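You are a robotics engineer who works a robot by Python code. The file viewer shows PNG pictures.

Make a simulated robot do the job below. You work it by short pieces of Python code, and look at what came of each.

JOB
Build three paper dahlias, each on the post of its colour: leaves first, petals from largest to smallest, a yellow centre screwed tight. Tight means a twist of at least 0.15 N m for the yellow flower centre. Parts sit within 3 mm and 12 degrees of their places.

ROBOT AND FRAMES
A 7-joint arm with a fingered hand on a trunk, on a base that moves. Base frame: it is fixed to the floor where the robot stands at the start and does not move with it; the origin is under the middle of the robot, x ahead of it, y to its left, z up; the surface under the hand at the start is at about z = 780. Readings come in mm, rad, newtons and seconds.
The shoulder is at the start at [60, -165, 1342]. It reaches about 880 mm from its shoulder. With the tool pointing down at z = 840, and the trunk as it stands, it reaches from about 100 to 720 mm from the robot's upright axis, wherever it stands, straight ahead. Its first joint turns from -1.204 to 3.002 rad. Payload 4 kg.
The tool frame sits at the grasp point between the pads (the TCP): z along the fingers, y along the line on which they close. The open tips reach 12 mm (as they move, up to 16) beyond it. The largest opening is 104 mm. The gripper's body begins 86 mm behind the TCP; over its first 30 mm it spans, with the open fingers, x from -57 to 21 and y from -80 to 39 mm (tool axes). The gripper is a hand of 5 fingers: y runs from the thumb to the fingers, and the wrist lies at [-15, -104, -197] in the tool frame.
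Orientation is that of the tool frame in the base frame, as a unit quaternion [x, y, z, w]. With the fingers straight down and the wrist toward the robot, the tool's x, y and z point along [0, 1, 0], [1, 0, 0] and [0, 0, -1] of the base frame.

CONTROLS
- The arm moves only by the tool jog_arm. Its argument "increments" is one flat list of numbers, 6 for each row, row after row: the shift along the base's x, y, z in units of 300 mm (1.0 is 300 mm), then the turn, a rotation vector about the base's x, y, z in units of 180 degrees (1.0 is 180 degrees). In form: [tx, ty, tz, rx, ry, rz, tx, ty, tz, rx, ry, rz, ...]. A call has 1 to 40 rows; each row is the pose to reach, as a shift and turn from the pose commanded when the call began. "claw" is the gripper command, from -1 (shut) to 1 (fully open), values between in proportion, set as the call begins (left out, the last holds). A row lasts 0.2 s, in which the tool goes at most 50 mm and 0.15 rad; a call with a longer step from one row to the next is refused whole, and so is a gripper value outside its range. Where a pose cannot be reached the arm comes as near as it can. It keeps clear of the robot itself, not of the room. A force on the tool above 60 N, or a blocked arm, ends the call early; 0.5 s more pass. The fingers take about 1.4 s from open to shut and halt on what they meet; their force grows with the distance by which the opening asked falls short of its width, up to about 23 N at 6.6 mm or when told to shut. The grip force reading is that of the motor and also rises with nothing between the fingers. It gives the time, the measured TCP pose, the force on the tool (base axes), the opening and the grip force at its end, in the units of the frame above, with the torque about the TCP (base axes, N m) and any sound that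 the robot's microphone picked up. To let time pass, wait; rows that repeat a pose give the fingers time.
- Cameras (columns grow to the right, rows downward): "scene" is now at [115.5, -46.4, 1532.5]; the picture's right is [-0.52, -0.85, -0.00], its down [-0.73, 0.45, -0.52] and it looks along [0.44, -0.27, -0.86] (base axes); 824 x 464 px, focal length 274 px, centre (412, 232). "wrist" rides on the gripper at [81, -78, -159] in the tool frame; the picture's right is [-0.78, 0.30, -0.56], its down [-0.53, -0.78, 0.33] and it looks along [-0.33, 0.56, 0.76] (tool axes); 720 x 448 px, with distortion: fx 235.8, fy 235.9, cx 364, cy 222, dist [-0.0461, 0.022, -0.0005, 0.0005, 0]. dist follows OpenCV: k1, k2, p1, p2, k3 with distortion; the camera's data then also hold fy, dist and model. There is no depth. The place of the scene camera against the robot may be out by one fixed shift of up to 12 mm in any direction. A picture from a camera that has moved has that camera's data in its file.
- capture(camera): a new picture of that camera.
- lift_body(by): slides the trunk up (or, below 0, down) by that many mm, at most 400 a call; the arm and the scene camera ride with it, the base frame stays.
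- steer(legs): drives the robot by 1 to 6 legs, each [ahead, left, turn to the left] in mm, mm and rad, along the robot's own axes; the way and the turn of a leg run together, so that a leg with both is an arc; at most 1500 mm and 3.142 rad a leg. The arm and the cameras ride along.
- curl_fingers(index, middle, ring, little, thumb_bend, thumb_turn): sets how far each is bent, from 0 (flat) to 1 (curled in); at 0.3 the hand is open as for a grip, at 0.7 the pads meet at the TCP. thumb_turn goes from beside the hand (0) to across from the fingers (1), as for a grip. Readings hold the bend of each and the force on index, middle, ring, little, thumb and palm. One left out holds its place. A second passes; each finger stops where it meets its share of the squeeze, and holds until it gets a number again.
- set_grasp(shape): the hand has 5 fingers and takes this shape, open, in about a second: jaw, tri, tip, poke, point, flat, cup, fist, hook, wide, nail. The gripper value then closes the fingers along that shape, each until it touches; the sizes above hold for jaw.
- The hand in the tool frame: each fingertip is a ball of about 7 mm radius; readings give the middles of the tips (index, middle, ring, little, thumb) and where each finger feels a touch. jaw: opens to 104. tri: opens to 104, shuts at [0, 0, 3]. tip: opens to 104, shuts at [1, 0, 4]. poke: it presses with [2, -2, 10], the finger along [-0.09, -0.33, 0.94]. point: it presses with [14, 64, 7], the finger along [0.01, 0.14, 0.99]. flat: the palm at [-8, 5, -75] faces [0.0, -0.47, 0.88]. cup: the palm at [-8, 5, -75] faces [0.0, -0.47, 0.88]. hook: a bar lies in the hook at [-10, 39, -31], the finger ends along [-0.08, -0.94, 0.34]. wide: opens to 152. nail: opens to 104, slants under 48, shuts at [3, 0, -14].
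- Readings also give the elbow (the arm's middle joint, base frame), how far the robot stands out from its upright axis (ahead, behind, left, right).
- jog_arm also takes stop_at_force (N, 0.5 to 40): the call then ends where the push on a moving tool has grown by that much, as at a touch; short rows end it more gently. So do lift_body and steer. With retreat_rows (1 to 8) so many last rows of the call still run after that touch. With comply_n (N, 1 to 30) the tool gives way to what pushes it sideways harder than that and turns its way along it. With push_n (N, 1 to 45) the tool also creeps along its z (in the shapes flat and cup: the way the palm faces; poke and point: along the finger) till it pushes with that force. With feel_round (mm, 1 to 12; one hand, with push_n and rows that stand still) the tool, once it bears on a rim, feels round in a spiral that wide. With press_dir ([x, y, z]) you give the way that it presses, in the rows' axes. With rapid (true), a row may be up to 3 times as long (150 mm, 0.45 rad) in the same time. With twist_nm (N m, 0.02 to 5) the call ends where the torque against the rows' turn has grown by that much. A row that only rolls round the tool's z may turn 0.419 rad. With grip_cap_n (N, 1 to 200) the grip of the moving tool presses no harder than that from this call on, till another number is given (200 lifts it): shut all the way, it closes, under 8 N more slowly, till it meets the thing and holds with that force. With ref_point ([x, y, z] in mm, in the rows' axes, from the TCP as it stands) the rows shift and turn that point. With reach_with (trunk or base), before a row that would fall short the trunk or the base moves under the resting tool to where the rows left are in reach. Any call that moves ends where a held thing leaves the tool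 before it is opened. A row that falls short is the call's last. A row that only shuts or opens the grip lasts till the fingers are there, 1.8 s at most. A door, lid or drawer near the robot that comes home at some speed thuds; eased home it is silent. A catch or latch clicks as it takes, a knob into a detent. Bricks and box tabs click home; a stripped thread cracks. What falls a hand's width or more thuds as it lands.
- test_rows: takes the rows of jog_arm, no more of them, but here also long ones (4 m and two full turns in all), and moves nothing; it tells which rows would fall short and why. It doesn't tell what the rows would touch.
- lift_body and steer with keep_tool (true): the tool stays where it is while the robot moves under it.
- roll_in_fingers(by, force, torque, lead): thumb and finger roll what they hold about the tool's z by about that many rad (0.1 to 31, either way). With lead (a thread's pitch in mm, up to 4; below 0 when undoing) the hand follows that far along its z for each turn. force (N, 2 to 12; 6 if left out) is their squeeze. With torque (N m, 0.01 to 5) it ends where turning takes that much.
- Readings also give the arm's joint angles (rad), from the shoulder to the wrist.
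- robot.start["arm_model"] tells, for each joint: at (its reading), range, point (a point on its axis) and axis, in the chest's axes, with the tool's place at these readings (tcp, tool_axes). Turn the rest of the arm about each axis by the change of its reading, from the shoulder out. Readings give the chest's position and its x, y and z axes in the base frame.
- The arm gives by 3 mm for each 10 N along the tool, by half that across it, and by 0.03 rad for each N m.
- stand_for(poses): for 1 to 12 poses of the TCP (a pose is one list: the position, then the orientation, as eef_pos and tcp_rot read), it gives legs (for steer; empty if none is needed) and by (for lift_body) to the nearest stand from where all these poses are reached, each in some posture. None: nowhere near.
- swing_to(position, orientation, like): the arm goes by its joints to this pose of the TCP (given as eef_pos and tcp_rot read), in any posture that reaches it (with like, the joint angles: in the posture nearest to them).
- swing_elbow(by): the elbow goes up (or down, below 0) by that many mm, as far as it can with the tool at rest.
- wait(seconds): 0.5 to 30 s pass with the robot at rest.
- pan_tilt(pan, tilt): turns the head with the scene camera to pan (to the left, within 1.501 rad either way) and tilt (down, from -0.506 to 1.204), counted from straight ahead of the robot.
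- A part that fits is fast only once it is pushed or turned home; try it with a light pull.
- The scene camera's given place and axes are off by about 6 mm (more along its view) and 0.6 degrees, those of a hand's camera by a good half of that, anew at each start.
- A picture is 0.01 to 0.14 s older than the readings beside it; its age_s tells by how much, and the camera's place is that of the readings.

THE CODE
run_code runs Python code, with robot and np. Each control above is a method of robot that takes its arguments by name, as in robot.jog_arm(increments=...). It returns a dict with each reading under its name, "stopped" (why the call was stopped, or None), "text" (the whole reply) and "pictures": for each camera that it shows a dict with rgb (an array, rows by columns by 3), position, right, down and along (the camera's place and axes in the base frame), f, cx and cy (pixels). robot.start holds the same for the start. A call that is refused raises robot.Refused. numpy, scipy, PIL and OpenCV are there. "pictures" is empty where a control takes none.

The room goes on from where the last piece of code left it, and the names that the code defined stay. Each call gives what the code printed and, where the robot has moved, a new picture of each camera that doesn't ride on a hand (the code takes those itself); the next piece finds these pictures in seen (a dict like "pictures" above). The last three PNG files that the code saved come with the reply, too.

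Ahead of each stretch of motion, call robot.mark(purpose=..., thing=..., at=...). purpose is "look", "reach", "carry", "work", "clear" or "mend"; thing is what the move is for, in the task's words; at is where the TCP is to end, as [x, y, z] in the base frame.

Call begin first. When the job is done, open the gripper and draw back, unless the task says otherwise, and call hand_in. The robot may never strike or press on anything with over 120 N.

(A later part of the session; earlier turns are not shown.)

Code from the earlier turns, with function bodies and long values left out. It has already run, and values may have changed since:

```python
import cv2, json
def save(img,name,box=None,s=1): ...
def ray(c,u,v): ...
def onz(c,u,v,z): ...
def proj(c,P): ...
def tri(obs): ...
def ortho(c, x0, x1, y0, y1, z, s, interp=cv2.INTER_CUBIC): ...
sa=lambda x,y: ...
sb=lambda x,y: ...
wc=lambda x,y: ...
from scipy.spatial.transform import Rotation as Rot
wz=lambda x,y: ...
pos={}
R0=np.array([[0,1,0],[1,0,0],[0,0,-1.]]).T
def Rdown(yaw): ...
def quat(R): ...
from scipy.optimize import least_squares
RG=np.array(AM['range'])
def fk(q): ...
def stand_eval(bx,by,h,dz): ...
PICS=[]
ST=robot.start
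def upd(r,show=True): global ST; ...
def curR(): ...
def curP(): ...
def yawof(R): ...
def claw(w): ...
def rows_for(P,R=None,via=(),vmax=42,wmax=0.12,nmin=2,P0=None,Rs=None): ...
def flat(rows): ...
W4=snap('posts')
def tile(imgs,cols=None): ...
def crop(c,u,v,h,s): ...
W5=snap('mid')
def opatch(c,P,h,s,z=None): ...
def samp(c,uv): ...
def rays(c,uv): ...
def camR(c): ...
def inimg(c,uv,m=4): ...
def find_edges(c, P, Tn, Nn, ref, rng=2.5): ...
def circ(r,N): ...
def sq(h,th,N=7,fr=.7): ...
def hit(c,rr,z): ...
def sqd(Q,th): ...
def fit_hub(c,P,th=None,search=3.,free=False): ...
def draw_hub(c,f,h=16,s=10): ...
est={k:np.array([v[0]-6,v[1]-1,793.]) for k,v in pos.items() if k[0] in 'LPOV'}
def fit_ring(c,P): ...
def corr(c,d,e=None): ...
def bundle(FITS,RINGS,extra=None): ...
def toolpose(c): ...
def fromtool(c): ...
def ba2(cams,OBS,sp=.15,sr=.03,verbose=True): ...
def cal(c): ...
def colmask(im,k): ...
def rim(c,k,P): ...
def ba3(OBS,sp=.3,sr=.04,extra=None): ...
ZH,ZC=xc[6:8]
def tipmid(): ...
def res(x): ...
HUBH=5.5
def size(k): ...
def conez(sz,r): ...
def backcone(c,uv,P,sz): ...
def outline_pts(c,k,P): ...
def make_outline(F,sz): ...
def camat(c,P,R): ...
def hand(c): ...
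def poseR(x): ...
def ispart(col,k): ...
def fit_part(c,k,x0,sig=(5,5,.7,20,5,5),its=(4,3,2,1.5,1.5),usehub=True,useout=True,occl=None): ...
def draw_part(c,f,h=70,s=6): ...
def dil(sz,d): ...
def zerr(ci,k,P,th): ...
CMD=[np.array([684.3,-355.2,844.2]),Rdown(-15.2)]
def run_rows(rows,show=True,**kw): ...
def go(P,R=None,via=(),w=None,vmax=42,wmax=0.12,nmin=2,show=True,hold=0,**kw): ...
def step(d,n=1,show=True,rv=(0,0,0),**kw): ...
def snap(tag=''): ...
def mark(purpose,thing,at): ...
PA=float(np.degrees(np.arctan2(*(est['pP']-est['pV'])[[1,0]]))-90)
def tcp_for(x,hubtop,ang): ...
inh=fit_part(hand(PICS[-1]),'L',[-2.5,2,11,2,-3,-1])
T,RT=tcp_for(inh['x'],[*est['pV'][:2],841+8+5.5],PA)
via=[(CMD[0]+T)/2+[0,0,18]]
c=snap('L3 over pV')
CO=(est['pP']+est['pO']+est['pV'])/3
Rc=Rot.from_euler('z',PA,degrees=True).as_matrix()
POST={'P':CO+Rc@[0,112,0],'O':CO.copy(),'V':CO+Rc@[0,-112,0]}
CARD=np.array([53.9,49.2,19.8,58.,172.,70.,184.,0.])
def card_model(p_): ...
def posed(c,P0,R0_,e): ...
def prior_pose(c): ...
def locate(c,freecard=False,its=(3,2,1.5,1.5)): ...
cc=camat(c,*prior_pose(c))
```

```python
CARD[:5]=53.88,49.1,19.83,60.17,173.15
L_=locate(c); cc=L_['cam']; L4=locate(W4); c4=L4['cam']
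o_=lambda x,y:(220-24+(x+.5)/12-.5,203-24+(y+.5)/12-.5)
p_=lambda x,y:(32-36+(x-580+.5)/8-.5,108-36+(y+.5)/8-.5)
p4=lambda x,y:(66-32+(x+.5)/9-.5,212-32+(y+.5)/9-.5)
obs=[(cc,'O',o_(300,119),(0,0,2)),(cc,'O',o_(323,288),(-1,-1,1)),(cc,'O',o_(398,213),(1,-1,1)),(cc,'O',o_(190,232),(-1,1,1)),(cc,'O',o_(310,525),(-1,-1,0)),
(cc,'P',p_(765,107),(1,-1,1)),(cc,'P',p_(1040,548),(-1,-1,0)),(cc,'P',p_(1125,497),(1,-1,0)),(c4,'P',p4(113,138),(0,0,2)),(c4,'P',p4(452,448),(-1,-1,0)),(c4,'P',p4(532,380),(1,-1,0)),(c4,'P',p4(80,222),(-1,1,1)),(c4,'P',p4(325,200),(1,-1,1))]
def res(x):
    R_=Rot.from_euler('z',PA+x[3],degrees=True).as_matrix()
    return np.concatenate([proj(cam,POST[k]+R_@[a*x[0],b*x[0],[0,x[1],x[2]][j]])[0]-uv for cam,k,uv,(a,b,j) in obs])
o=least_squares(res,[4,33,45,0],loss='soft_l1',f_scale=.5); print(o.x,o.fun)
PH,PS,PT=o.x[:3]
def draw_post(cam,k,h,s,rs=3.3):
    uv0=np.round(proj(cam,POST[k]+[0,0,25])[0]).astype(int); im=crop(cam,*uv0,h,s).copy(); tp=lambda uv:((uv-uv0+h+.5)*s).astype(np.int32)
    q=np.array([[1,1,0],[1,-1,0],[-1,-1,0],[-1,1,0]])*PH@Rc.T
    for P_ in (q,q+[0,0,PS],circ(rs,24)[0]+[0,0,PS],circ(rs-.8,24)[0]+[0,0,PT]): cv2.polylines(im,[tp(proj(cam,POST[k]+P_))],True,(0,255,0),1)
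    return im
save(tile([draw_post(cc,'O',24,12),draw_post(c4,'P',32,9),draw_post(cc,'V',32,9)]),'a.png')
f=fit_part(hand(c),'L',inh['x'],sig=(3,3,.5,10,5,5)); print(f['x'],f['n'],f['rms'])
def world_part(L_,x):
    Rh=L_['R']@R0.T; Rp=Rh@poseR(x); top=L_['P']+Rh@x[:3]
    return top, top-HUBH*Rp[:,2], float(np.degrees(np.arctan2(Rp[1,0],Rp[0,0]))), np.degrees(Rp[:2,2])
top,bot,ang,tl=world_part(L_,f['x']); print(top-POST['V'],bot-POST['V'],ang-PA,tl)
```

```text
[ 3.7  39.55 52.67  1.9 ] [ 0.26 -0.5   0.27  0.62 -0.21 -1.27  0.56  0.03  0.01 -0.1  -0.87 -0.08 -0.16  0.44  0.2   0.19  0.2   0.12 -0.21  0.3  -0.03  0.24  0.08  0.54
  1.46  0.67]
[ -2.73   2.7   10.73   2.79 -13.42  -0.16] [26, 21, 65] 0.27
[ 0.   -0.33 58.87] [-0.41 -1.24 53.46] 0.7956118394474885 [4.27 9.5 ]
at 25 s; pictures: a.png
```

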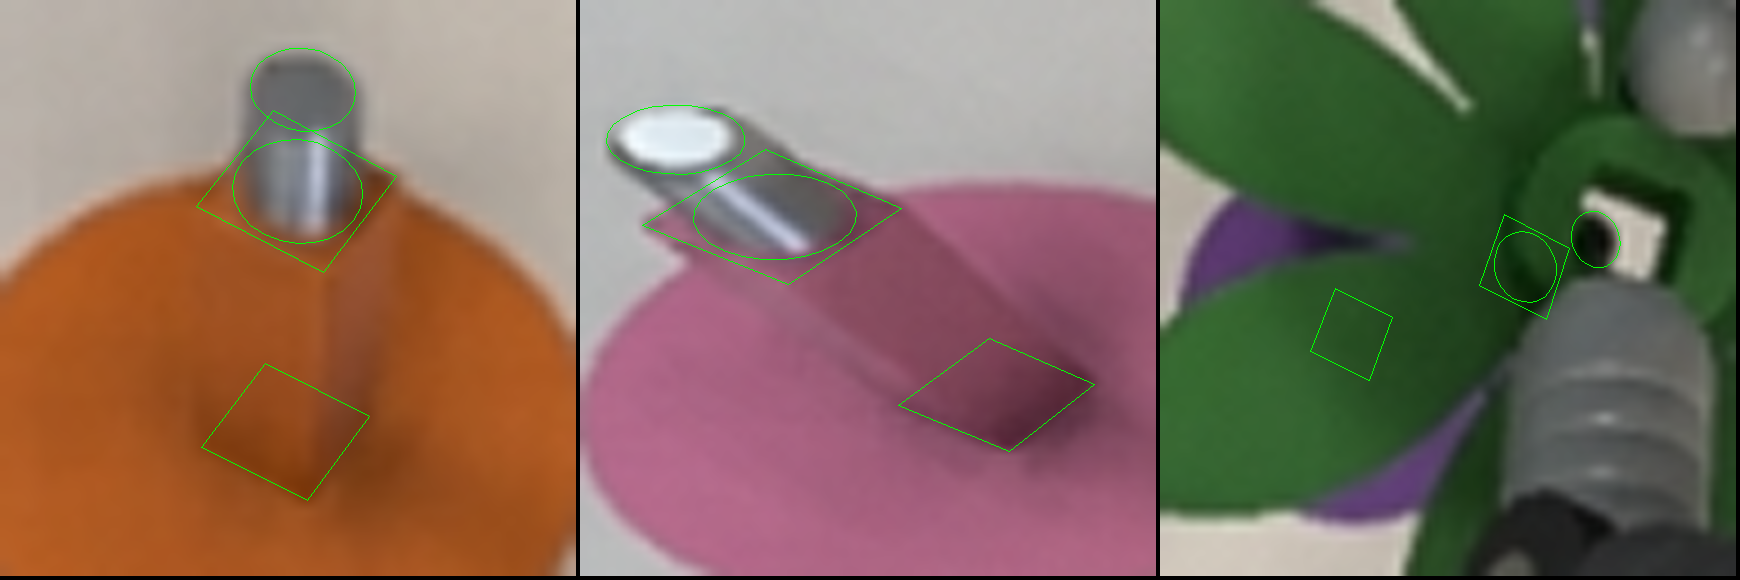

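```python
f=fit_part(hand(c),'L',f['x'],sig=(3,3,2,10,10,10),its=(2,1.5,1.5)); print(f['x'],f['n'],f['rms']); print(ST['text'])
save(tile([draw_part(hand(PICS[15]),inh),draw_part(hand(c),f)]),'a.png')
```

```text
[ -2.59   2.6   10.48   2.82 -13.5   -0.35] [26, 21, 65] 0.27
clock: 24.8
eef_pos: [383.0, -699.6, 841.6]
tcp_rot: [0.803, 0.595, 0.012, -0.026]
contact_force: [-0.3, 1.4, -0.5]
torque: [0.01, 0.01, -0.03]
width: 14.0
finger_force: 5.3
shape: nail
bend: [0.73, 1.0, 1.0, 1.0, 0.5, 1.0]
finger forces: [6.6, 0.0, 0.1, 0.1, 7.3, 0.1]
fingertips: [[2.3, 13.3, -12.8], [-8.5, -2.3, -57.5], [-25.0, -4.1, -66.0], [-37.2, -5.3, -68.7], [2.5, -15.7, -15.0]]
touch: [[-0.6, 8.9, -7.2], -, -, -, [-0.3, -11.2, -7.1]]
joint angles: [1.862, 1.834, -2.552, 1.114, 2.571, -0.473, -1.045]
elbow: [109.4, -494.4, 1235.1]
joints allow a turn about the tool's z of: [0.349, 0.0]
trunk travel left (down, up): [-765.0, 145.0]
robot x, y, heading: [119.7, -1.1, 0.0]
stands out: [321.0, 240.0, 240.0, 772.0]
chest position: [120.5, -5.7, 1272.2]
chest axes: [[1.0, 0.0, -0.0002], [0.0, 1.0, 0.0048], [0.0002, -0.0048, 1.0]]
head pan, tilt: [-0.548, 1.026]
at 25 s; pictures: a.png
```

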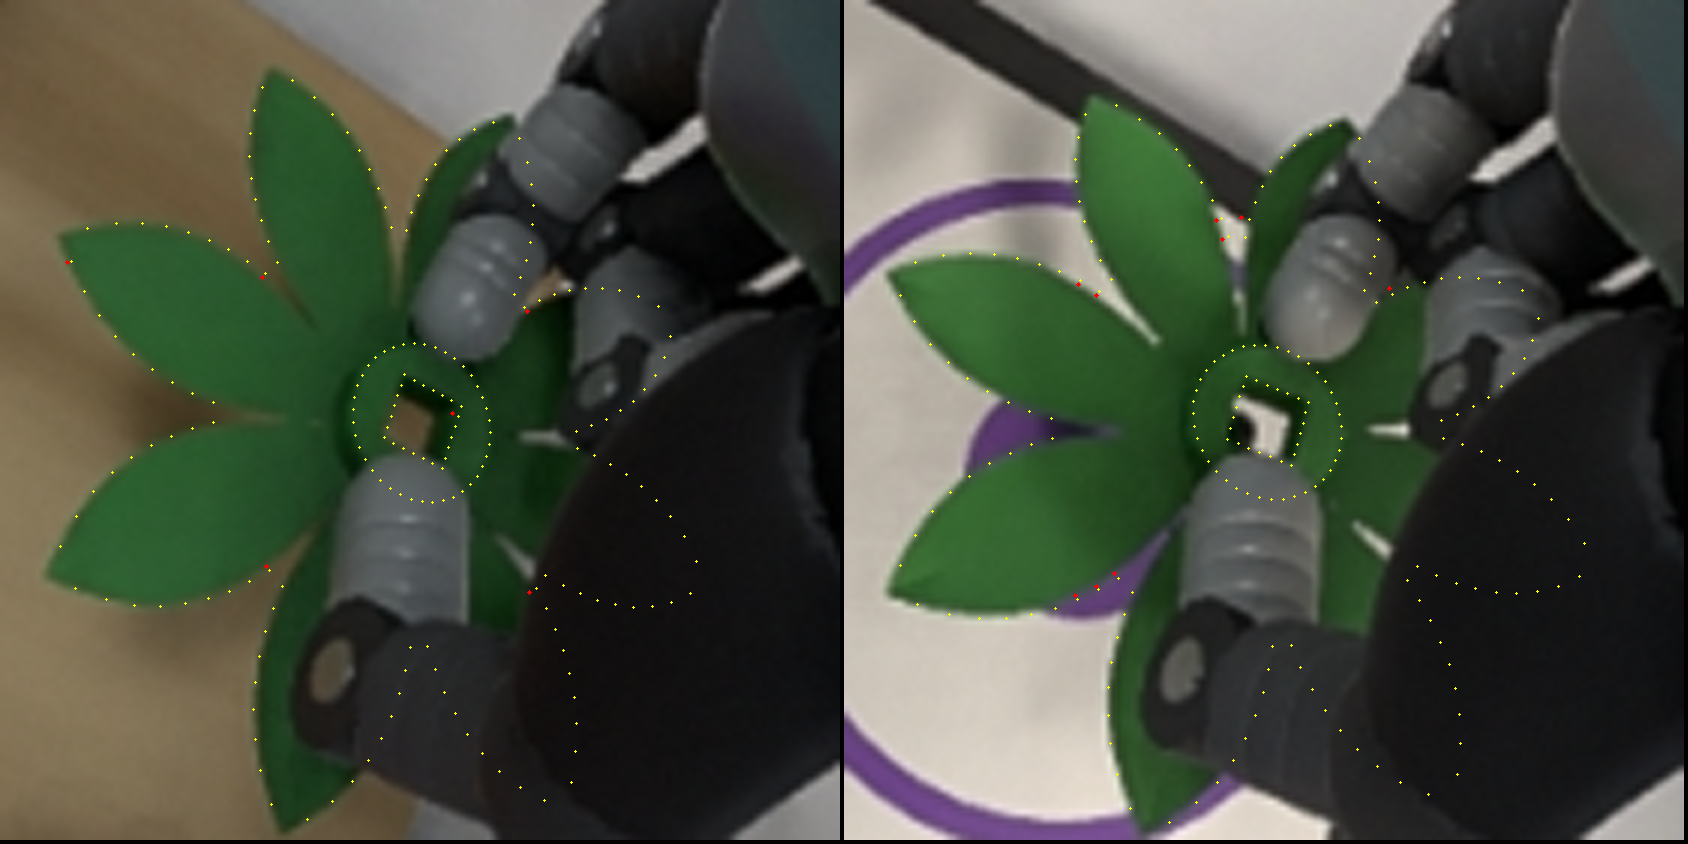

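```python
def aim(c,k,col,x0,zb,level=1.,sig=(3,3,.7,10,8,8),ang=None,verbose=True,**kw):
    # returns the commanded pose that puts the hub's underside zb over the card, centred on the post
    L_=locate(c); f=fit_part(hand(c),k,x0,sig=sig,**kw); x=f['x']
    top,bot,a,tl=world_part(L_,x); da=(a-PA+45)%90-45
    if verbose: print('in hand',x,f['n'],f['rms'],'card',L_['n'],L_['rms'],L_['e'][:6],'\n underside-post',bot-POST[col],'turn',round(da,1),'tilt',tl)
    Rp=L_['R']@R0.T@poseR(x)
    dR=Rot.from_matrix(Rot.from_euler('z',a-da,degrees=True).as_matrix()@Rp.T).as_rotvec(); dR[:2]*=level; dR=Rot.from_rotvec(dR).as_matrix()
    Pn=POST[col]+[0,0,zb]-dR@(bot-L_['P'])
    return CMD[0]+Pn-L_['P'], dR@CMD[1], f, L_, bot-POST[col]
T,RT,f,L_,d=aim(c,'L','V',f['x'],PT+1.5); print(T-CMD[0])
t=robot.test_rows(increments=flat(np.r_[rows_for(T,RT,P0=CMD[0],Rs=CMD[1]),rows_for(T-[0,0,55],RT,P0=CMD[0],Rs=CMD[1])[-1:]]))['text']; print(t)
if 'every row' in t:
    r=go(T,RT,wmax=.07); print(r['joint angles'])
    c=snap('L3 over pV 2'); T,RT,f,L_,d=aim(c,'L','V',f['x'],PT+1.5)
    save(tile([draw_part(hand(c),f),draw_post(L_['cam'],'V',40,10)]),'a.png')
```

```text
in hand [ -2.61   2.6   10.49   2.81 -13.43  -0.25] [26, 21, 65] 0.27 card [104, 101, 42, 80] 0.106 [ 0.18 -0.93 -0.06  0.08 -0.01 -0.17] 
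 underside-post [-0.32 -1.36 53.21] turn 0.8 tilt [4.19 9.53]
[0.69 2.21 0.92]
would fall short: row 2, 3 (row 2: joint 3, 5 at its end (1 is at the shoulder); short by 2.0 mm and 0.14 rad; another posture of the arm reaches the last pose; with reach_with the robot looks for a place from which the rows are in reach)
fingertips at the last pose, as now bent (base frame): [[397.0, -703.0, 802.0], [376.0, -719.0, 843.0], [368.0, -735.0, 847.0], [364.0, -747.0, 848.0], [368.0, -695.0, 804.0]]
at 25 s; pictures: scene
```

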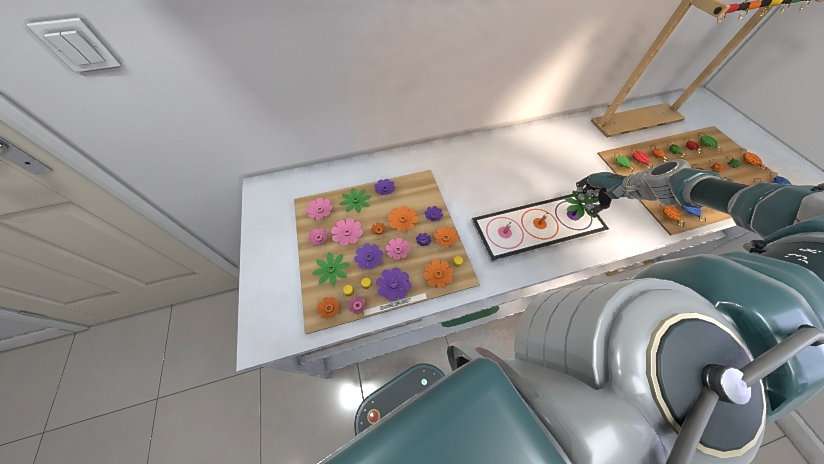

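```python
def test(path):
    # path: list of (P,R); dense rows from the commanded pose
    rows=[];P0,R0_=CMD
    for P,R in path:
        rr=rows_for(P,R,vmax=120,wmax=.3,nmin=2,P0=P0,Rs=R0_)
        for q in rr: rows.append(np.r_[(P0+q[:3]*300-CMD[0])/300,Rot.from_matrix(Rot.from_rotvec(q[3:]*np.pi).as_matrix()@R0_@CMD[1].T).as_rotvec()/np.pi])
        P0,R0_=np.array(P,float),R
    return len(rows),robot.test_rows(increments=flat(rows))['text'].split('\n')[0]
print('as is',test([(CMD[0]-[0,0,55],CMD[1])]))
for lv in (.3,.5):
    T1,RT1,*_=aim(c,'L','V',f['x'],PT+1.5,level=lv,verbose=False); print(lv,test([(T1,RT1),(T1-[0,0,55],RT1)]))
T2,RT2=tcp_for(f['x'],POST['V']+[0,0,PT+9],PA-90); print('quarter',test([(T2,RT2),(T2-[0,0,58],RT2)]))
for y in (-30,-45,-60,-75,-90,-105): print(y,test([(CMD[0],Rdown(y)),(CMD[0]-[0,0,55],Rdown(y))]))
```

```text
as is (2, 'would fall short: row 1, 2 (row 1: joint 3, 5 at its end (1 is at the shoulder); short by 22.0 mm and 0.0 rad; another posture of the arm reaches the last pose; with reach_with the robot looks for a place from which the rows are in reach)')
0.3 (4, 'would fall short: row 3, 4 (row 3: joint 3, 5 at its end (1 is at the shoulder); short by 28.0 mm and 0.0 rad; another posture of the arm reaches the last pose; with reach_with the robot looks for a place from which the rows are in reach)')
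0.5 (4, 'would fall short: row 3, 4 (row 3: joint 3, 5 at its end (1 is at the shoulder); short by 28.0 mm and 0.035 rad; another posture of the arm reaches the last pose; with reach_with the robot looks for a place from which the rows are in reach)')
quarter (10, 'would fall short: row 6, 7, 8, 9, 10 (row 6: joint 1, 5 at its end (1 is at the shoulder); short by 2.0 mm and 0.105 rad; another posture of the arm reaches the last pose; with reach_with the robot looks for a place from which the rows are in reach)')
-30 (4, 'would fall short: row 4 (row 4: joint 3, 5 at its end (1 is at the shoulder); short by 29.0 mm and 0.0 rad; another posture of the arm reaches the last pose; with reach_with the robot looks for a place from which the rows are in reach)')
-45 (4, 'every row is in reach')
-60 (6, 'every row is in reach')
-75 (7, 'would fall short: row 6, 7 (row 6: joint 1, 5 at its end (1 is at the shoulder); short by 27.0 mm and 0.0 rad; another posture of the arm reaches the last pose; with reach_with the robot looks for a place from which the rows are in reach)')
-90 (9, 'would fall short: row 6, 7, 8, 9 (row 6: joint 1, 5 at its end (1 is at the shoulder); short by 1.0 mm and 0.157 rad; another posture of the arm reaches the last pose; with reach_with the robot looks for a place from which the rows are in reach)')
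-105 (10, 'would fall short: row 6, 7, 8, 9, 10 (row 6: joint 1, 5 at its end (1 is at the shoulder); short by 1.0 mm and 0.262 rad; another posture of the arm reaches the last pose; with reach_with the robot looks for a place from which the rows are in reach)')
at 25 s; pictures: scene
```

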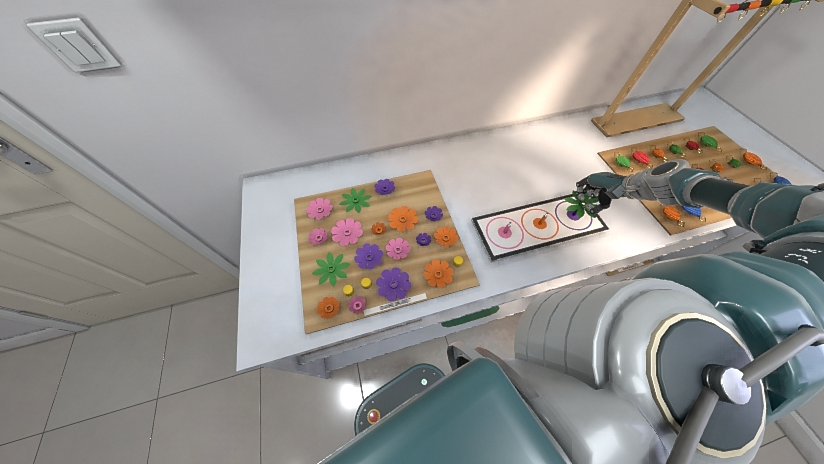

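```python
CH=np.array([121.,-5,1272.]); RCH=np.array(ST['chest axes']).T
def fkw(q):
    p_,R,pts=fk(q); return CH+RCH@p_,RCH@R,CH+pts@RCH.T
qn=np.array(ST['joint angles']); print(fkw(qn)[0],curP(),fkw(qn)[2][3])
def ik(P,R,qi,ez=None,we=.05):
    def res(q):
        p_,R_,pts=fkw(q)
        return np.r_[p_-P,Rot.from_matrix(R_@R.T).as_rotvec()*200,(q-qi)*.01,[(pts[3][2]-ez)*we] if ez else []]
    o=least_squares(res,qi,max_nfev=60); return o.x,np.linalg.norm(o.fun[:6])
def margin(q): return np.minimum(q-RG[:,0],RG[:,1]-q)
q=qn.copy()
for ez in (1235,1200,1150,1100,1050,1010):
    q,e=ik(CMD[0],CMD[1],q,ez); q2,e2=ik(T-[0,0,55],RT,q,ez-30); print(ez,q,fkw(q)[2][3],round(e,2),'| seated',q2,round(margin(q2).min(),2))
qlow=ik(CMD[0],CMD[1],q,1100)[0]
for yw in (-15,-45):
  for ez in (1050,1130):
    print('yaw',yw,'elbow',ez); q=qlow.copy()
    for k in ('pV','pO','pP','Y3','O2','V1','P5','O4','L1','P2','L2','V3'):
        P=np.r_[(est.get(k,pos[k]))[:2],785]; q,e=ik(P,Rdown(yw),q,ez); print('  ',k,q,fkw(q)[2][3].round(),round(margin(q).min(),2),round(e,1))
```

```text
[ 383.5  -695.12  843.46] [ 383.  -699.6  841.6] [ 111.61 -495.72 1233.33]
1235 [ 1.86  1.81 -2.59  1.08  2.67 -0.49 -1.12] [ 119.02 -497.38 1235.  ] 0.0 | seated [ 3.89  1.79 -5.47  0.66  4.07 -0.88 -1.7 ] -2.91
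1200 [ 2.12  1.93 -2.58  1.08  2.23 -0.59 -0.89] [  96.37 -486.48 1200.  ] 0.0 | seated [ 2.79  1.85 -3.57  0.66  3.01 -0.77 -1.35] -1.01
1150 [ 2.36  2.08 -2.49  1.08  1.82 -0.76 -0.76] [  83.59 -467.24 1150.  ] 0.0 | seated [ 2.75  2.06 -2.86  0.66  2.17 -0.89 -1.09] -0.3
1100 [ 2.58  2.22 -2.35  1.08  1.49 -0.95 -0.74] [  90.6 -444.3 1100. ] 0.0 | seated [ 2.95  2.25 -2.36  0.65  1.46 -1.12 -1.02] 0.02
1050 [ 2.84  2.36 -2.16  1.08  1.15 -1.17 -0.8 ] [ 123.6  -416.49 1050.  ] 0.0 | seated [ 3.29  2.38 -1.78  0.66  0.69 -1.36 -1.16] -0.32
1010 [ 3.28  2.51 -1.8   1.08  0.57 -1.47 -1.06] [ 221.99 -381.97 1012.84] 0.01 | seated [ 3.29  2.38 -1.78  0.66  0.69 -1.36 -1.16] -0.32
yaw -15 elbow 1050
   pV [ 2.8   2.36 -2.33  0.96  1.3  -0.96 -0.94] [ 118. -415. 1050.] 0.16 0.0
   pO [ 2.56  2.45 -2.47  1.46  1.15 -0.8  -0.46] [  54. -390. 1050.] 0.1 0.0
   pP [ 2.49  2.49 -2.65  1.78  0.79 -0.76  0.02] [  35. -378. 1050.] -0.08 0.0
   Y3 [ 2.47  2.48 -3.06  2.13  0.15 -0.88  0.72] [  31. -375. 1050.] -0.49 0.0
   O2 [ 2.54  2.41 -3.32  2.22 -0.08 -1.    1.  ] [  53. -389. 1050.] -0.76 0.0
   V1 [ 3.41  2.26 -4.38  2.17 -0.13 -1.4   1.61] [ 249. -414. 1050.] -1.82 0.0
   P5 [ 3.88  2.57 -4.93  2.08  0.02 -1.66  1.96] [ 379. -331. 1050.] -2.36 0.0
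   O4 [ 3.98  2.78 -4.95  1.92  0.15 -1.67  1.99] [ 419. -267. 1050.] -2.38 0.0
   L1 [ 3.92  2.67 -4.67  1.77  0.16 -1.46  1.7 ] [ 400. -302. 1050.] -2.11 0.0
   P2 [ 3.96  2.89 -4.24  1.06  0.24 -1.07  1.16] [ 431. -232. 1050.] -1.68 0.0
   L2 [ 3.87  2.64 -4.16  1.25  0.31 -1.02  1.07] [ 392. -314. 1050.] -1.6 0.0
   V3 [ 3.77  2.51 -3.97  1.24  0.4  -0.91  0.85] [ 358. -353. 1050.] -1.4 0.0
yaw -15 elbow 1130
   pV [ 2.5   2.09 -2.73  0.96  1.96 -0.62 -0.96] [  99. -463. 1130.] -0.17 0.0
   pO [ 2.31  2.19 -2.66  1.46  1.37 -0.48 -0.29] [  53. -446. 1130.] -0.09 0.0
   pP [ 2.3   2.19 -2.8   1.78  0.71 -0.51  0.45] [  51. -446. 1130.] -0.24 0.0
   Y3 [ 2.52  2.05 -3.37  2.13 -0.02 -0.85  1.33] [ 104. -464. 1130.] -0.81 0.0
   O2 [ 2.98  1.95 -3.99  2.22 -0.16 -1.07  1.63] [ 171. -474. 1130.] -1.42 0.0
   V1 [ 4.12  2.3  -5.21  2.17  0.02 -1.43  2.1 ] [ 376. -405. 1130.] -2.64 0.0
   P5 [ 4.29  2.75 -5.38  2.08  0.27 -1.59  2.38] [ 468. -280. 1130.] -2.82 0.0
   O4 [ 4.31  2.92 -5.31  1.92  0.41 -1.57  2.35] [ 485. -222. 1130.] -2.75 0.0
   L1 [ 4.28  2.73 -5.12  1.77  0.37 -1.37  2.04] [ 467. -284. 1130.] -2.56 0.0
   P2 [ 4.28  2.84 -4.9   1.06  0.6  -0.94  1.52] [ 480. -245. 1130.] -2.34 0.0
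   L2 [ 4.22  2.56 -4.8   1.25  0.54 -0.88  1.44] [ 441. -333. 1130.] -2.24 0.0
   V3 [ 4.14  2.39 -4.67  1.24  0.58 -0.76  1.24] [ 402. -382. 1130.] -2.1 0.0
yaw -45 elbow 1050
   pV [ 2.67  2.4  -2.42  1.22  0.86 -0.75  0.01] [  85. -404. 1050.] 0.15 0.0
   pO [ 2.53  2.47 -2.56  1.62  0.55 -0.81  0.51] [  46. -385. 1050.] 0.01 0.0
   pP [ 2.51  2.46 -2.79  1.88  0.25 -0.95  0.92] [  44. -383. 1050.] -0.22 0.0
   Y3 [ 2.65  2.35 -3.36  2.16 -0.11 -1.31  1.48] [  84. -404. 1050.] -0.79 0.0
   O2 [ 2.88  2.26 -3.77  2.21 -0.17 -1.5   1.74] [ 139. -419. 1050.] -1.2 0.0
   V1 [ 3.72  2.4  -4.68  2.1   0.09 -1.8   2.2 ] [ 326. -379. 1050.] -2.11 0.0
   P5 [ 3.96  2.74 -4.96  1.96  0.33 -1.93  2.47] [ 413. -279. 1050.] -2.39 0.0
   O4 [ 4.01  2.93 -4.93  1.77  0.41 -1.91  2.45] [ 434. -217. 1050.] -2.37 0.0
   L1 [ 3.97  2.82 -4.7   1.62  0.31 -1.76  2.14] [ 424. -252. 1050.] -2.14 0.0
   P2 [ 3.97  3.09 -4.11  0.84  0.03 -1.34  1.54] [ 440. -166. 1050.] -1.55 0.0
   L2 [ 3.93  2.77 -4.2   1.12  0.19 -1.34  1.55] [ 417. -271. 1050.] -1.63 0.0
   V3 [ 3.85  2.61 -4.05  1.17  0.21 -1.23  1.41] [ 386. -322. 1050.] -1.49 0.0
yaw -45 elbow 1130
   pV [ 2.4   2.14 -2.68  1.22  1.05 -0.48  0.34] [  76. -456. 1130.] -0.11 0.0
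   pO [ 2.31  2.19 -2.72  1.62  0.52 -0.63  0.95] [  53. -446. 1130.] -0.16 0.0
   pP [ 2.38  2.13 -2.96  1.88  0.22 -0.87  1.37] [  73. -455. 1130.] -0.4 0.0
   Y3 [ 3.06  1.95 -3.99  2.16 -0.01 -1.33  1.97] [ 184. -474. 1130.] -1.43 0.0
   O2 [ 3.73  2.03 -4.8   2.21  0.04 -1.54  2.27] [ 274. -460. 1130.] -2.23 0.0
   V1 [ 4.23  2.51 -5.27  2.1   0.39 -1.7   2.62] [ 428. -351. 1130.] -2.71 0.0
   P5 [ 4.31  2.89 -5.34  1.96  0.66 -1.74  2.82] [ 484. -232. 1130.] -2.77 0.0
   O4 [ 4.31  3.06 -5.27  1.77  0.75 -1.72  2.75] [ 491. -177. 1130.] -2.71 0.0
   L1 [ 4.3   2.89 -5.12  1.62  0.65 -1.6   2.44] [ 483. -233. 1130.] -2.55 0.0
   P2 [ 4.3   3.03 -4.94  0.84  0.72 -1.21  1.88] [ 490. -184. 1130.] -2.37 0.0
   L2 [ 4.26  2.71 -4.85  1.12  0.61 -1.21  1.86] [ 466. -287. 1130.] -2.29 0.0
   V3 [ 4.2   2.52 -4.75  1.17  0.57 -1.11  1.74] [ 432. -347. 1130.] -2.18 0.0
at 25 s; pictures: none, as the robot has not moved
```

```python
qL3=np.array([1.15,1.023,-1.88,1.45,.51,-.592,1.471]); PL3=np.array([684.5,-355,782])
def ikq3(P,R,qi,q3):
    def res(q):
        p_,R_,pts=fkw(q); return np.r_[p_-P,Rot.from_matrix(R_@R.T).as_rotvec()*200,(q-qi)*.01,(q[2]-q3)*3]
    o=least_squares(res,qi,max_nfev=60); return o.x,np.linalg.norm(o.fun[:6])
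for yw in (-15,-45):
  for q3 in (-1.4,-.9,-.4):
    print('yaw',yw,'q3',q3); q=ikq3(PL3,Rdown(yw),qL3,q3)[0]
    for k in ('pP','pO','pV','pO','Y3','O2','P5','O4','P2','V3'):
        P=np.r_[(est.get(k,pos[k]))[:2],785]; q,e=ikq3(P,Rdown(yw),q,q3); print('  ',k,q,fkw(q)[2][3].round(),round(margin(q).min(),2),round(e,1))
```

```text
yaw -15 q3 -1.4
   pP [ 0.31  1.6  -1.4   1.78 -0.42 -0.36  2.2 ] [ 187. -505. 1265.] 0.73 0.0
   pO [ 0.22  1.62 -1.4   1.46 -1.57 -0.23  3.4 ] [ 185. -505. 1270.] -0.4 0.0
   pV [ 0.17  1.51 -1.4   0.96 -2.47 -0.48  4.34] [ 191. -503. 1232.] -1.34 0.0
   pO [ 0.22  1.62 -1.4   1.46 -1.57 -0.23  3.4 ] [ 185. -505. 1270.] -0.4 0.0
   Y3 [ 0.33  1.4  -1.4   2.13 -0.17 -0.89  1.88] [ 209. -496. 1201.] 0.38 0.0
   O2 [ 0.31  1.27 -1.4   2.21 -0.18 -1.1   1.84] [ 222. -483. 1157.] 0.3 0.0
   P5 [ 0.39  0.57 -1.4   2.08 -0.16 -1.63  1.65] [ 298. -333.  999.] 0.37 0.0
   O4 [ 0.46  0.37 -1.4   1.92 -0.13 -1.68  1.63] [ 328. -270.  983.] 0.33 0.0
   P2 [ 0.96  0.3  -1.4   1.06  0.41 -1.02  1.33] [ 454. -246. 1085.] 0.7 0.0
   V3 [ 0.93  0.74 -1.4   1.24  0.55 -0.79  1.17] [ 394. -380. 1116.] 1.15 0.0
yaw -15 q3 -0.9
   pP [-0.21  1.61 -0.9   1.78 -0.45 -0.37  2.26] [ 193. -505. 1268.] 0.73 0.0
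   pO [-0.32  1.64 -0.9   1.46 -1.53 -0.27  3.4 ] [ 195. -505. 1275.] -0.4 0.0
   pV [-0.27  1.49 -0.9   0.96 -2.59 -0.46  4.41] [ 182. -502. 1228.] -1.4 0.0
   pO [-0.32  1.64 -0.9   1.46 -1.53 -0.27  3.4 ] [ 195. -505. 1275.] -0.4 0.0
   Y3 [-0.12  1.36 -0.9   2.13 -0.14 -0.88  1.76] [ 183. -494. 1186.] 0.38 0.0
   O2 [-0.12  1.2  -0.9   2.21 -0.17 -1.07  1.65] [ 177. -476. 1133.] 0.3 0.0
   P5 [-0.05  0.39 -0.9   2.08 -0.41 -1.5   1.21] [ 176. -281.  952.] 0.43 0.0
   O4 [ 0.01  0.18 -0.9   1.92 -0.48 -1.52  1.14] [ 197. -208.  934.] 0.48 0.0
   P2 [ 0.73  0.2  -0.9   1.06  0.11 -1.09  1.04] [ 414. -216. 1029.] 0.6 0.0
   V3 [ 0.66  0.65 -0.9   1.24  0.42 -0.9   0.89] [ 363. -358. 1058.] 1.05 0.0
yaw -15 q3 -0.4
   pP [-0.76  1.66 -0.4   1.78 -0.54 -0.4   2.4 ] [ 211. -504. 1276.] 0.39 0.0
   pO [-0.97  1.75 -0.4   1.46 -1.42 -0.4   3.44] [ 234. -501. 1285.] -0.44 0.0
   pV [-0.64  1.44 -0.4   0.96 -2.84 -0.43  4.55] [ 165. -501. 1220.] -1.55 0.0
   pO [-0.97  1.75 -0.4   1.46 -1.42 -0.4   3.44] [ 234. -501. 1285.] -0.44 0.0
   Y3 [-1.64  3.05 -0.4   2.13 -0.21 -1.3   3.6 ] [ 517. -203. 1229.] -0.6 0.0
   O2 [-1.72  3.38 -0.4   2.21  0.01 -1.33  3.79] [ 507.  -93. 1205.] -0.81 0.0
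   P5 [-1.6   4.35 -0.4   2.08  0.47 -0.63  4.23] [ 309.  151. 1250.] -1.78 0.0
   O4 [-1.51  4.45 -0.4   1.92  0.53 -0.38  4.21] [ 277.  162. 1260.] -1.89 0.0
   P2 [-1.62  3.59 -0.4   1.06  1.56 -0.08  2.39] [ 490.  -24. 1239.] -1.02 0.0
   V3 [-1.57  3.22 -0.4   1.24 -0.44 -0.3   4.07] [ 521. -145. 1254.] -1.07 0.0
yaw -45 q3 -1.4
   pP [ 0.37  1.54 -1.4   1.88  0.07 -0.78  2.17] [ 195. -504. 1246.] 0.63 0.0
   pO [ 0.29  1.62 -1.4   1.62 -0.07 -0.44  2.33] [ 185. -505. 1270.] 0.68 0.0
   pV [ 0.21  1.58 -1.4   1.22 -0.85 -0.13  3.13] [ 188. -505. 1254.] -0.13 0.0
   pO [ 0.29  1.62 -1.4   1.62 -0.07 -0.44  2.33] [ 185. -505. 1270.] 0.68 0.0
   Y3 [ 0.39  1.26 -1.4   2.16  0.04 -1.33  2.16] [ 231. -483. 1161.] 0.36 0.0
   O2 [ 0.37  1.1  -1.4   2.21 -0.   -1.54  2.16] [ 246. -459. 1114.] 0.31 0.0
   P5 [ 0.44  0.41 -1.4   1.96 -0.05 -1.98  2.07] [ 320. -283.  984.] 0.03 0.0
   O4 [ 0.51  0.22 -1.4   1.76 -0.02 -1.98  2.06] [ 347. -219.  980.] 0.02 0.0
   P2 [ 0.99  0.12 -1.4   0.84  0.4  -1.3   1.73] [ 468. -185. 1089.] 0.52 0.0
   V3 [ 0.95  0.62 -1.4   1.17  0.47 -1.15  1.65] [ 418. -345. 1106.] 0.85 0.0
yaw -45 q3 -0.9
   pP [-0.11  1.54 -0.9   1.88  0.07 -0.78  2.15] [ 191. -504. 1244.] 0.63 0.0
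   pO [-0.25  1.63 -0.9   1.62 -0.11 -0.44  2.41] [ 195. -505. 1274.] 0.6 0.0
   pV [-0.29  1.58 -0.9   1.22 -0.86 -0.13  3.15] [ 189. -505. 1255.] -0.15 0.0
   pO [-0.25  1.63 -0.9   1.62 -0.11 -0.44  2.41] [ 195. -505. 1274.] 0.6 0.0
   Y3 [-0.04  1.2  -0.9   2.16 -0.   -1.33  1.99] [ 188. -476. 1133.] 0.36 0.0
   O2 [-0.05  1.01 -0.9   2.21 -0.1  -1.53  1.92] [ 183. -444. 1077.] 0.31 0.0
   P5 [-0.01  0.22 -0.9   1.96 -0.54 -1.83  1.57] [ 189. -222.  936.] 0.18 0.0
   O4 [ 0.06  0.02 -0.9   1.76 -0.61 -1.82  1.54] [ 213. -154.  933.] 0.19 0.0
   P2 [ 0.8   0.03 -0.9   0.84 -0.03 -1.34  1.51] [ 435. -160. 1045.] 0.44 0.0
   V3 [ 0.7   0.52 -0.9   1.17  0.21 -1.23  1.4 ] [ 386. -321. 1049.] 0.77 0.0
yaw -45 q3 -0.4
   pP [-0.59  1.51 -0.4   1.88  0.09 -0.78  2.09] [ 181. -503. 1237.] 0.57 0.0
   pO [-0.86  1.72 -0.4   1.62 -0.23 -0.46  2.66] [ 226. -502. 1286.] 0.29 0.0
   pV [-0.81  1.58 -0.4   1.22 -0.88 -0.14  3.19] [ 191. -505. 1256.] -0.18 0.0
   pO [-0.86  1.72 -0.4   1.62 -0.23 -0.46  2.66] [ 226. -502. 1286.] 0.29 0.0
   Y3 [-0.41  0.97 -0.4   2.16 -0.07 -1.32  1.69] [ 120. -441. 1082.] 0.36 0.0
   O2 [-0.41  0.7  -0.4   2.21 -0.25 -1.45  1.52] [  92. -377. 1021.] 0.31 0.0
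   P5 [-0.42 -0.33 -0.4   1.96 -1.   -1.31  1.06] [ 67. -46. 973.] 0.07 0.0
   O4 [-0.34 -0.51 -0.4   1.77 -1.16 -1.28  1.11] [100.   8. 990.] -0.11 0.0
   P2 [ 0.67 -0.14 -0.4   0.84 -0.47 -1.29  1.28] [ 405. -110. 1021.] 0.26 0.0
   V3 [ 0.53  0.31 -0.4   1.17 -0.11 -1.25  1.1 ] [ 361. -261.  999.] 0.71 0.0
at 25 s; pictures: none, as the robot has not moved
```

```python
T,RT,f,L_,d=aim(c,'L','V',f['x'],PT+1.0,level=.5)
mark('carry','leaves to the purple post',T-[0,0,53])
r=go(T,RT,wmax=.05); print(r['joint angles'])
c=snap('L3 over pV 2'); T,RT,f,L_,d=aim(c,'L','V',f['x'],PT+1.0,level=0); print(T-CMD[0])
save(tile([draw_part(hand(c),f),draw_post(L_['cam'],'V',40,10)]),'a.png')
```

```text
in hand [ -2.61   2.61  10.49   2.81 -13.42  -0.24] [26, 21, 65] 0.27 card [104, 101, 42, 80] 0.106 [ 0.18 -0.93 -0.06  0.08 -0.01 -0.17] 
 underside-post [-0.32 -1.36 53.21] turn 0.8 tilt [4.19 9.52]
t 26.0 pos [383.7, -699.1, 843.1] q [0.805, 0.591, 0.03, -0.037] F [-0.3, 0.8, 0.4] T [0.02, 0.02, 0.02] w 14.0 ff 5.6 stop None
   reading - commanded [-0.32 -0.9  -0.61] [-2.61  1.48  0.19]
[1.737, 1.789, -2.519, 1.089, 2.805, -0.496, -1.168]
in hand [ -2.51   2.51  10.25   3.06 -15.28  -0.64] [27, 20, 66] 0.26 card [107, 99, 45, 82] 0.093 [-0.12 -0.69  0.01 -0.97  0.65  0.06] 
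 underside-post [-0.03 -0.47 54.05] turn 0.6 tilt [3.58 8.94]
[ 0.02  0.45 -0.38]
at 26 s; pictures: scene, a.png
```

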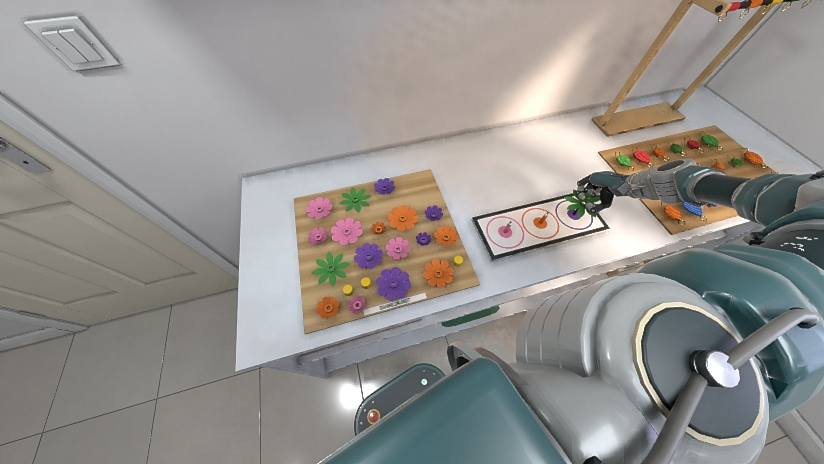

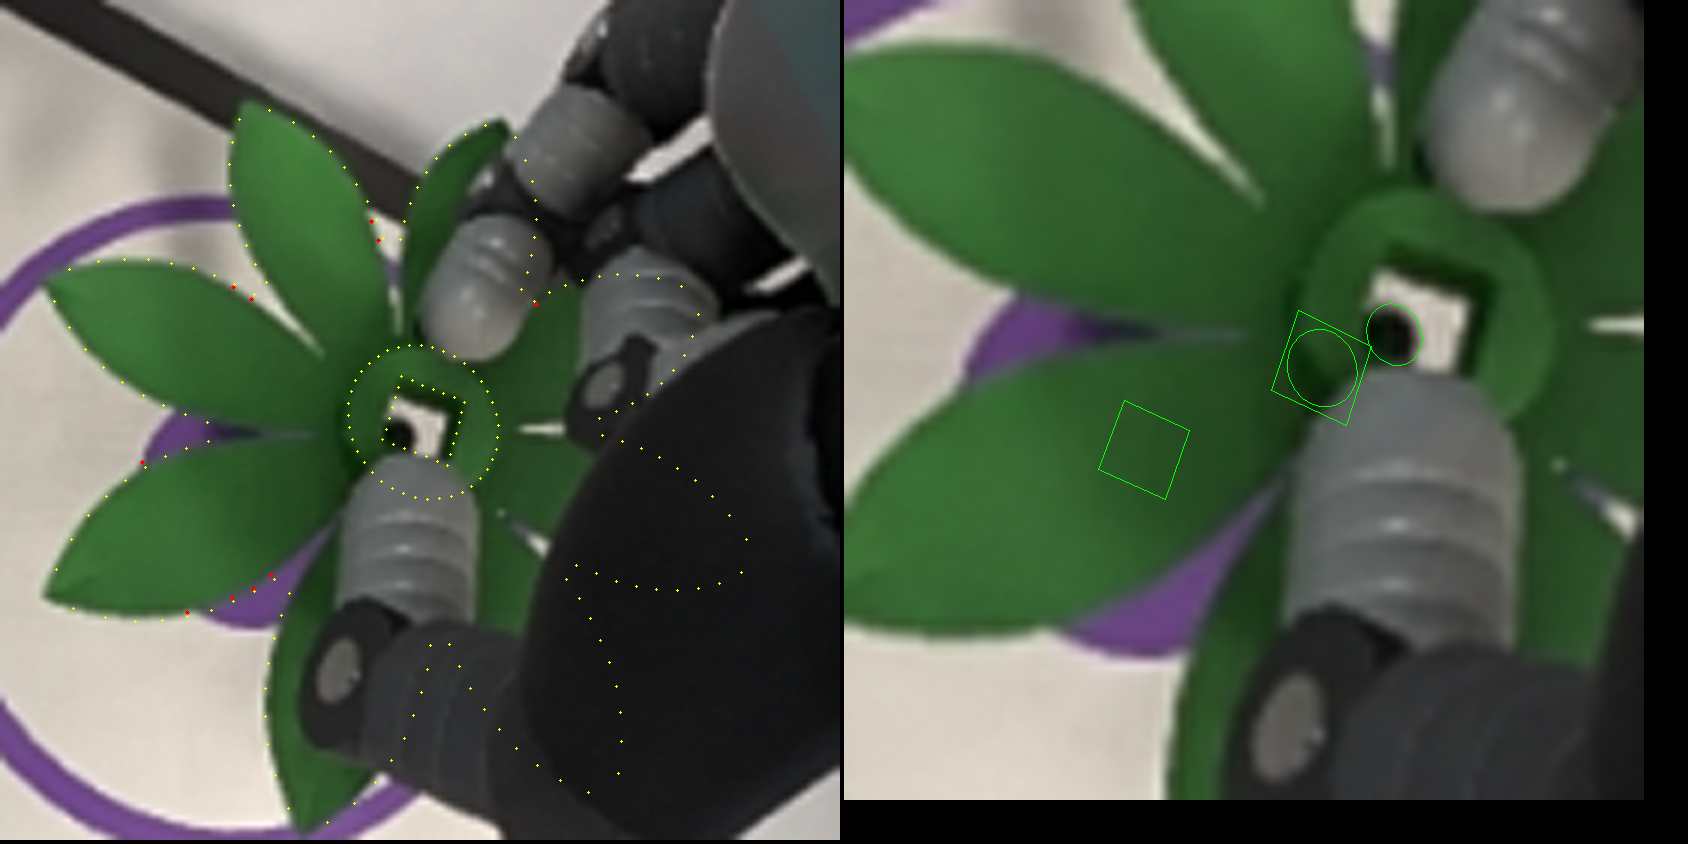

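```python
CMD[0]=L_['P'].copy(); CMD[1]=L_['R'].copy()
r=upd(robot.lift_body(by=-52,stop_at_force=2.5)); print(r['text'])
CMD[0][2]=curP()[2]
c=snap('L3 down on pV'); T,RT,f,L_,d=aim(c,'L','V',f['x'],0,level=0,sig=(3,3,2,10,15,15),its=(6,4,3,2,1.5))
save(tile([draw_part(hand(c),f),draw_post(L_['cam'],'V',40,10)]),'a.png')
```

```text
t 30.0 pos [382.7, -698.2, 791.7] q [0.805, 0.592, 0.03, -0.037] F [0.5, -0.2, 1.1] T [0.01, 0.02, -0.01] w 14.0 ff 6.1 stop None
clock: 30.0
eef_pos: [382.7, -698.2, 791.7]
tcp_rot: [0.805, 0.592, 0.03, -0.037]
contact_force: [0.5, -0.2, 1.1]
torque: [0.01, 0.02, -0.01]
width: 14.0
finger_force: 6.1
shape: nail
bend: [0.73, 1.0, 1.0, 1.0, 0.5, 1.0]
finger forces: [5.9, 0.0, 0.1, 0.0, 6.3, 0.0]
fingertips: [[2.3, 13.3, -12.8], [-8.5, -2.3, -57.5], [-25.0, -4.1, -66.0], [-37.2, -5.3, -68.7], [2.7, -16.0, -15.0]]
touch: [[-1.3, 8.6, -8.4], -, -, -, [-0.3, -10.8, -7.3]]
joint angles: [1.695, 1.785, -2.485, 1.098, 2.822, -0.492, -1.176]
elbow: [121.7, -499.3, 1192.9]
trunk travel left (down, up): [-713.0, 197.0]
robot x, y, heading: [119.7, -1.2, 0.0]
stands out: [320.0, 240.0, 240.0, 773.0]
chest position: [120.8, -6.0, 1216.1]
chest axes: [[1.0, -0.0001, -0.0001], [0.0001, 1.0, 0.0051], [0.0001, -0.0051, 1.0]]
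head pan, tilt: [-0.548, 1.026]
in hand [-2.53  2.45 10.38  2.15 -7.27  0.05] [11, 9, 72] 0.25 card [98, 92, 33, 75] 0.109 [ 0.11 -0.06  0.19  0.16 -0.1  -0.05] 
 underside-post [-0.32  0.73  2.58] turn -0.3 tilt [1.81 1.15]
at 30 s; pictures: scene, a.png
```

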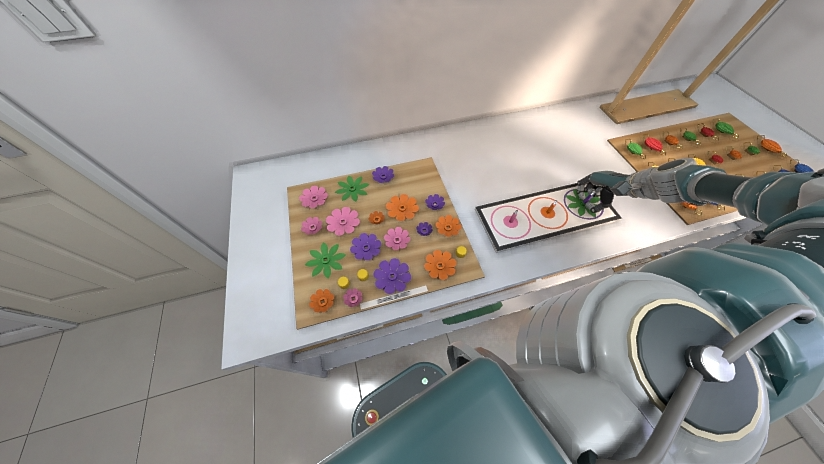

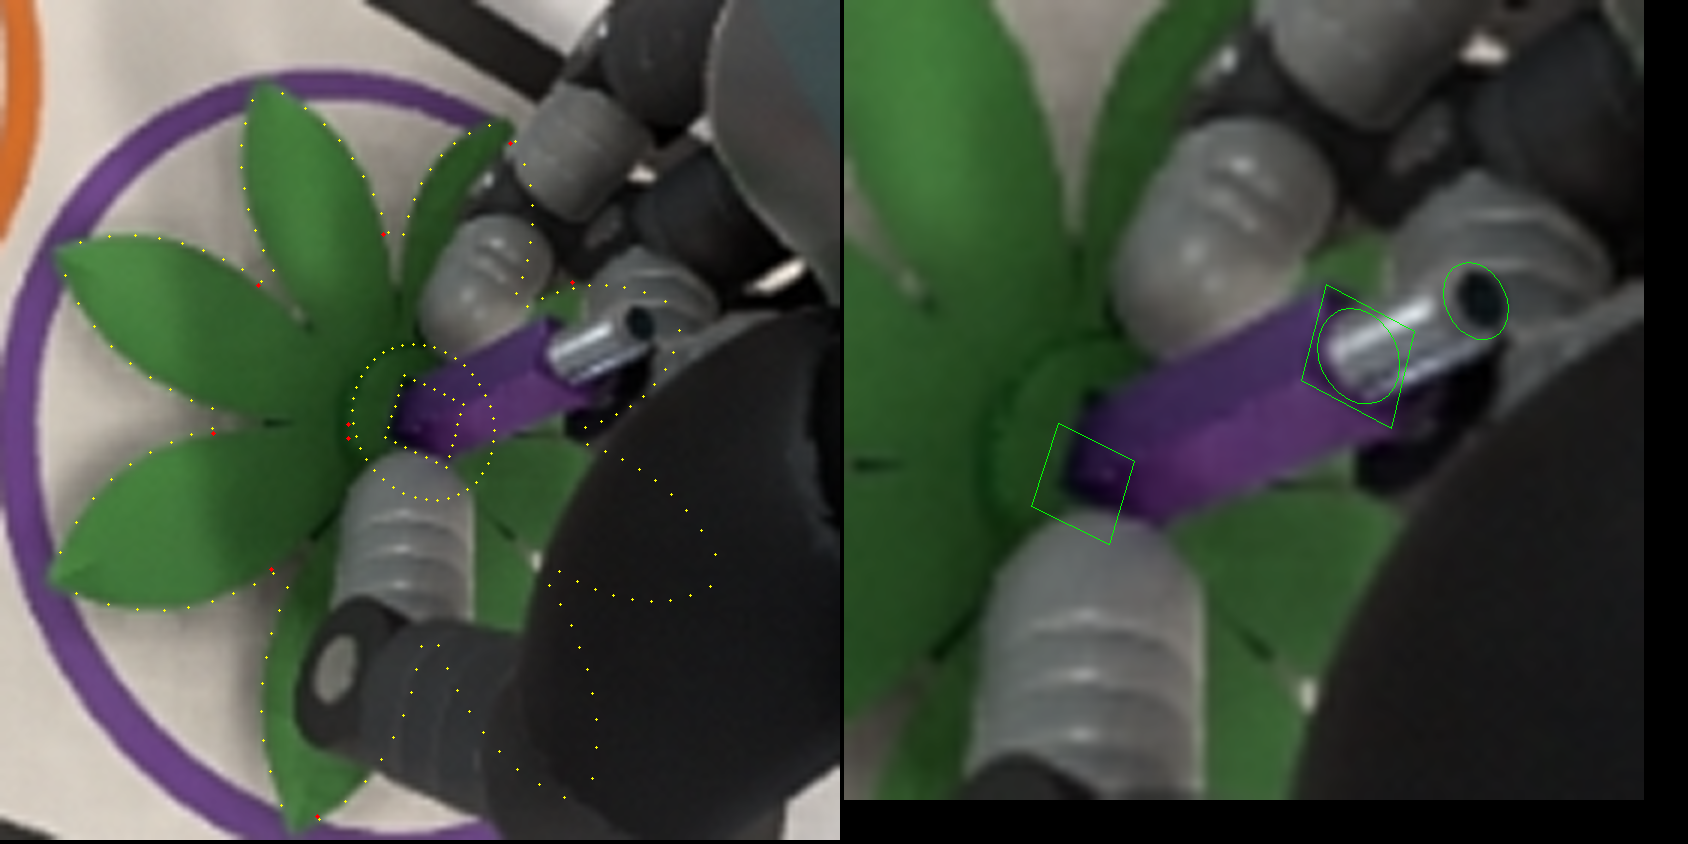

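```python
mark('clear','leaves',curP()+[0,0,66])
r=upd(robot.jog_arm(increments=[0.]*6,claw=claw(31))); print(r['fingertips'],r['finger forces'],r['joint angles'])
c=snap('L3 released'); a1=crop(c,365,265,70,6)
if max(r['finger forces'])>1 or r['width']<24:
    r=upd(robot.wait(seconds=.5)); print(r['fingertips'],r['finger forces'])
if max(r['finger forces'])<1.5:
    r=upd(robot.lift_body(by=66)); print(r['text'])
c=snap('L3 cleared')
save(tile([a1,crop(c,350,275,70,6)]),'a.png')
```

```text
t 31.5 pos [382.7, -697.9, 791.6] q [0.805, 0.591, 0.03, -0.037] F [0.1, -0.6, -0.2] T [0.02, -0.03, 0.0] w 31.6 ff 0.1 stop None
[[1.9, 22.9, -13.9], [-9.3, -3.5, -48.3], [-25.0, -7.6, -57.1], [-36.5, -8.3, -61.7], [1.5, -22.7, -14.4]] [0.0, 0.1, 0.1, 0.0, 0.0, 0.0] [1.696, 1.785, -2.489, 1.098, 2.824, -0.49, -1.176]
t 32.9 pos [383.9, -697.8, 855.7] q [0.805, 0.591, 0.03, -0.037] F [0.8, 0.3, 0.5] T [-0.03, -0.01, -0.02] w 31.6 ff 0.0 stop None
clock: 32.9
eef_pos: [383.9, -697.8, 855.7]
tcp_rot: [0.805, 0.591, 0.03, -0.037]
contact_force: [0.8, 0.3, 0.5]
torque: [-0.03, -0.01, -0.02]
width: 31.6
finger_force: 0.0
shape: nail
bend: [0.7, 0.93, 0.95, 0.96, 0.5, 1.0]
finger forces: [0.0, 0.0, 0.0, 0.0, 0.0, 0.1]
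fingertips: [[1.9, 22.9, -13.9], [-9.3, -3.5, -48.3], [-24.9, -7.3, -55.0], [-36.5, -8.3, -61.7], [1.5, -22.7, -14.4]]
joint angles: [1.766, 1.785, -2.553, 1.084, 2.817, -0.494, -1.18]
elbow: [119.7, -500.1, 1259.2]
trunk travel left (down, up): [-779.0, 131.0]
robot x, y, heading: [119.7, -1.2, 0.0]
stands out: [327.0, 240.0, 240.0, 773.0]
chest position: [121.7, -6.1, 1287.2]
chest axes: [[1.0, -0.0001, -0.0003], [0.0001, 1.0, 0.0051], [0.0003, -0.0051, 1.0]]
head pan, tilt: [-0.548, 1.026]
at 33 s; pictures: scene, a.png
```

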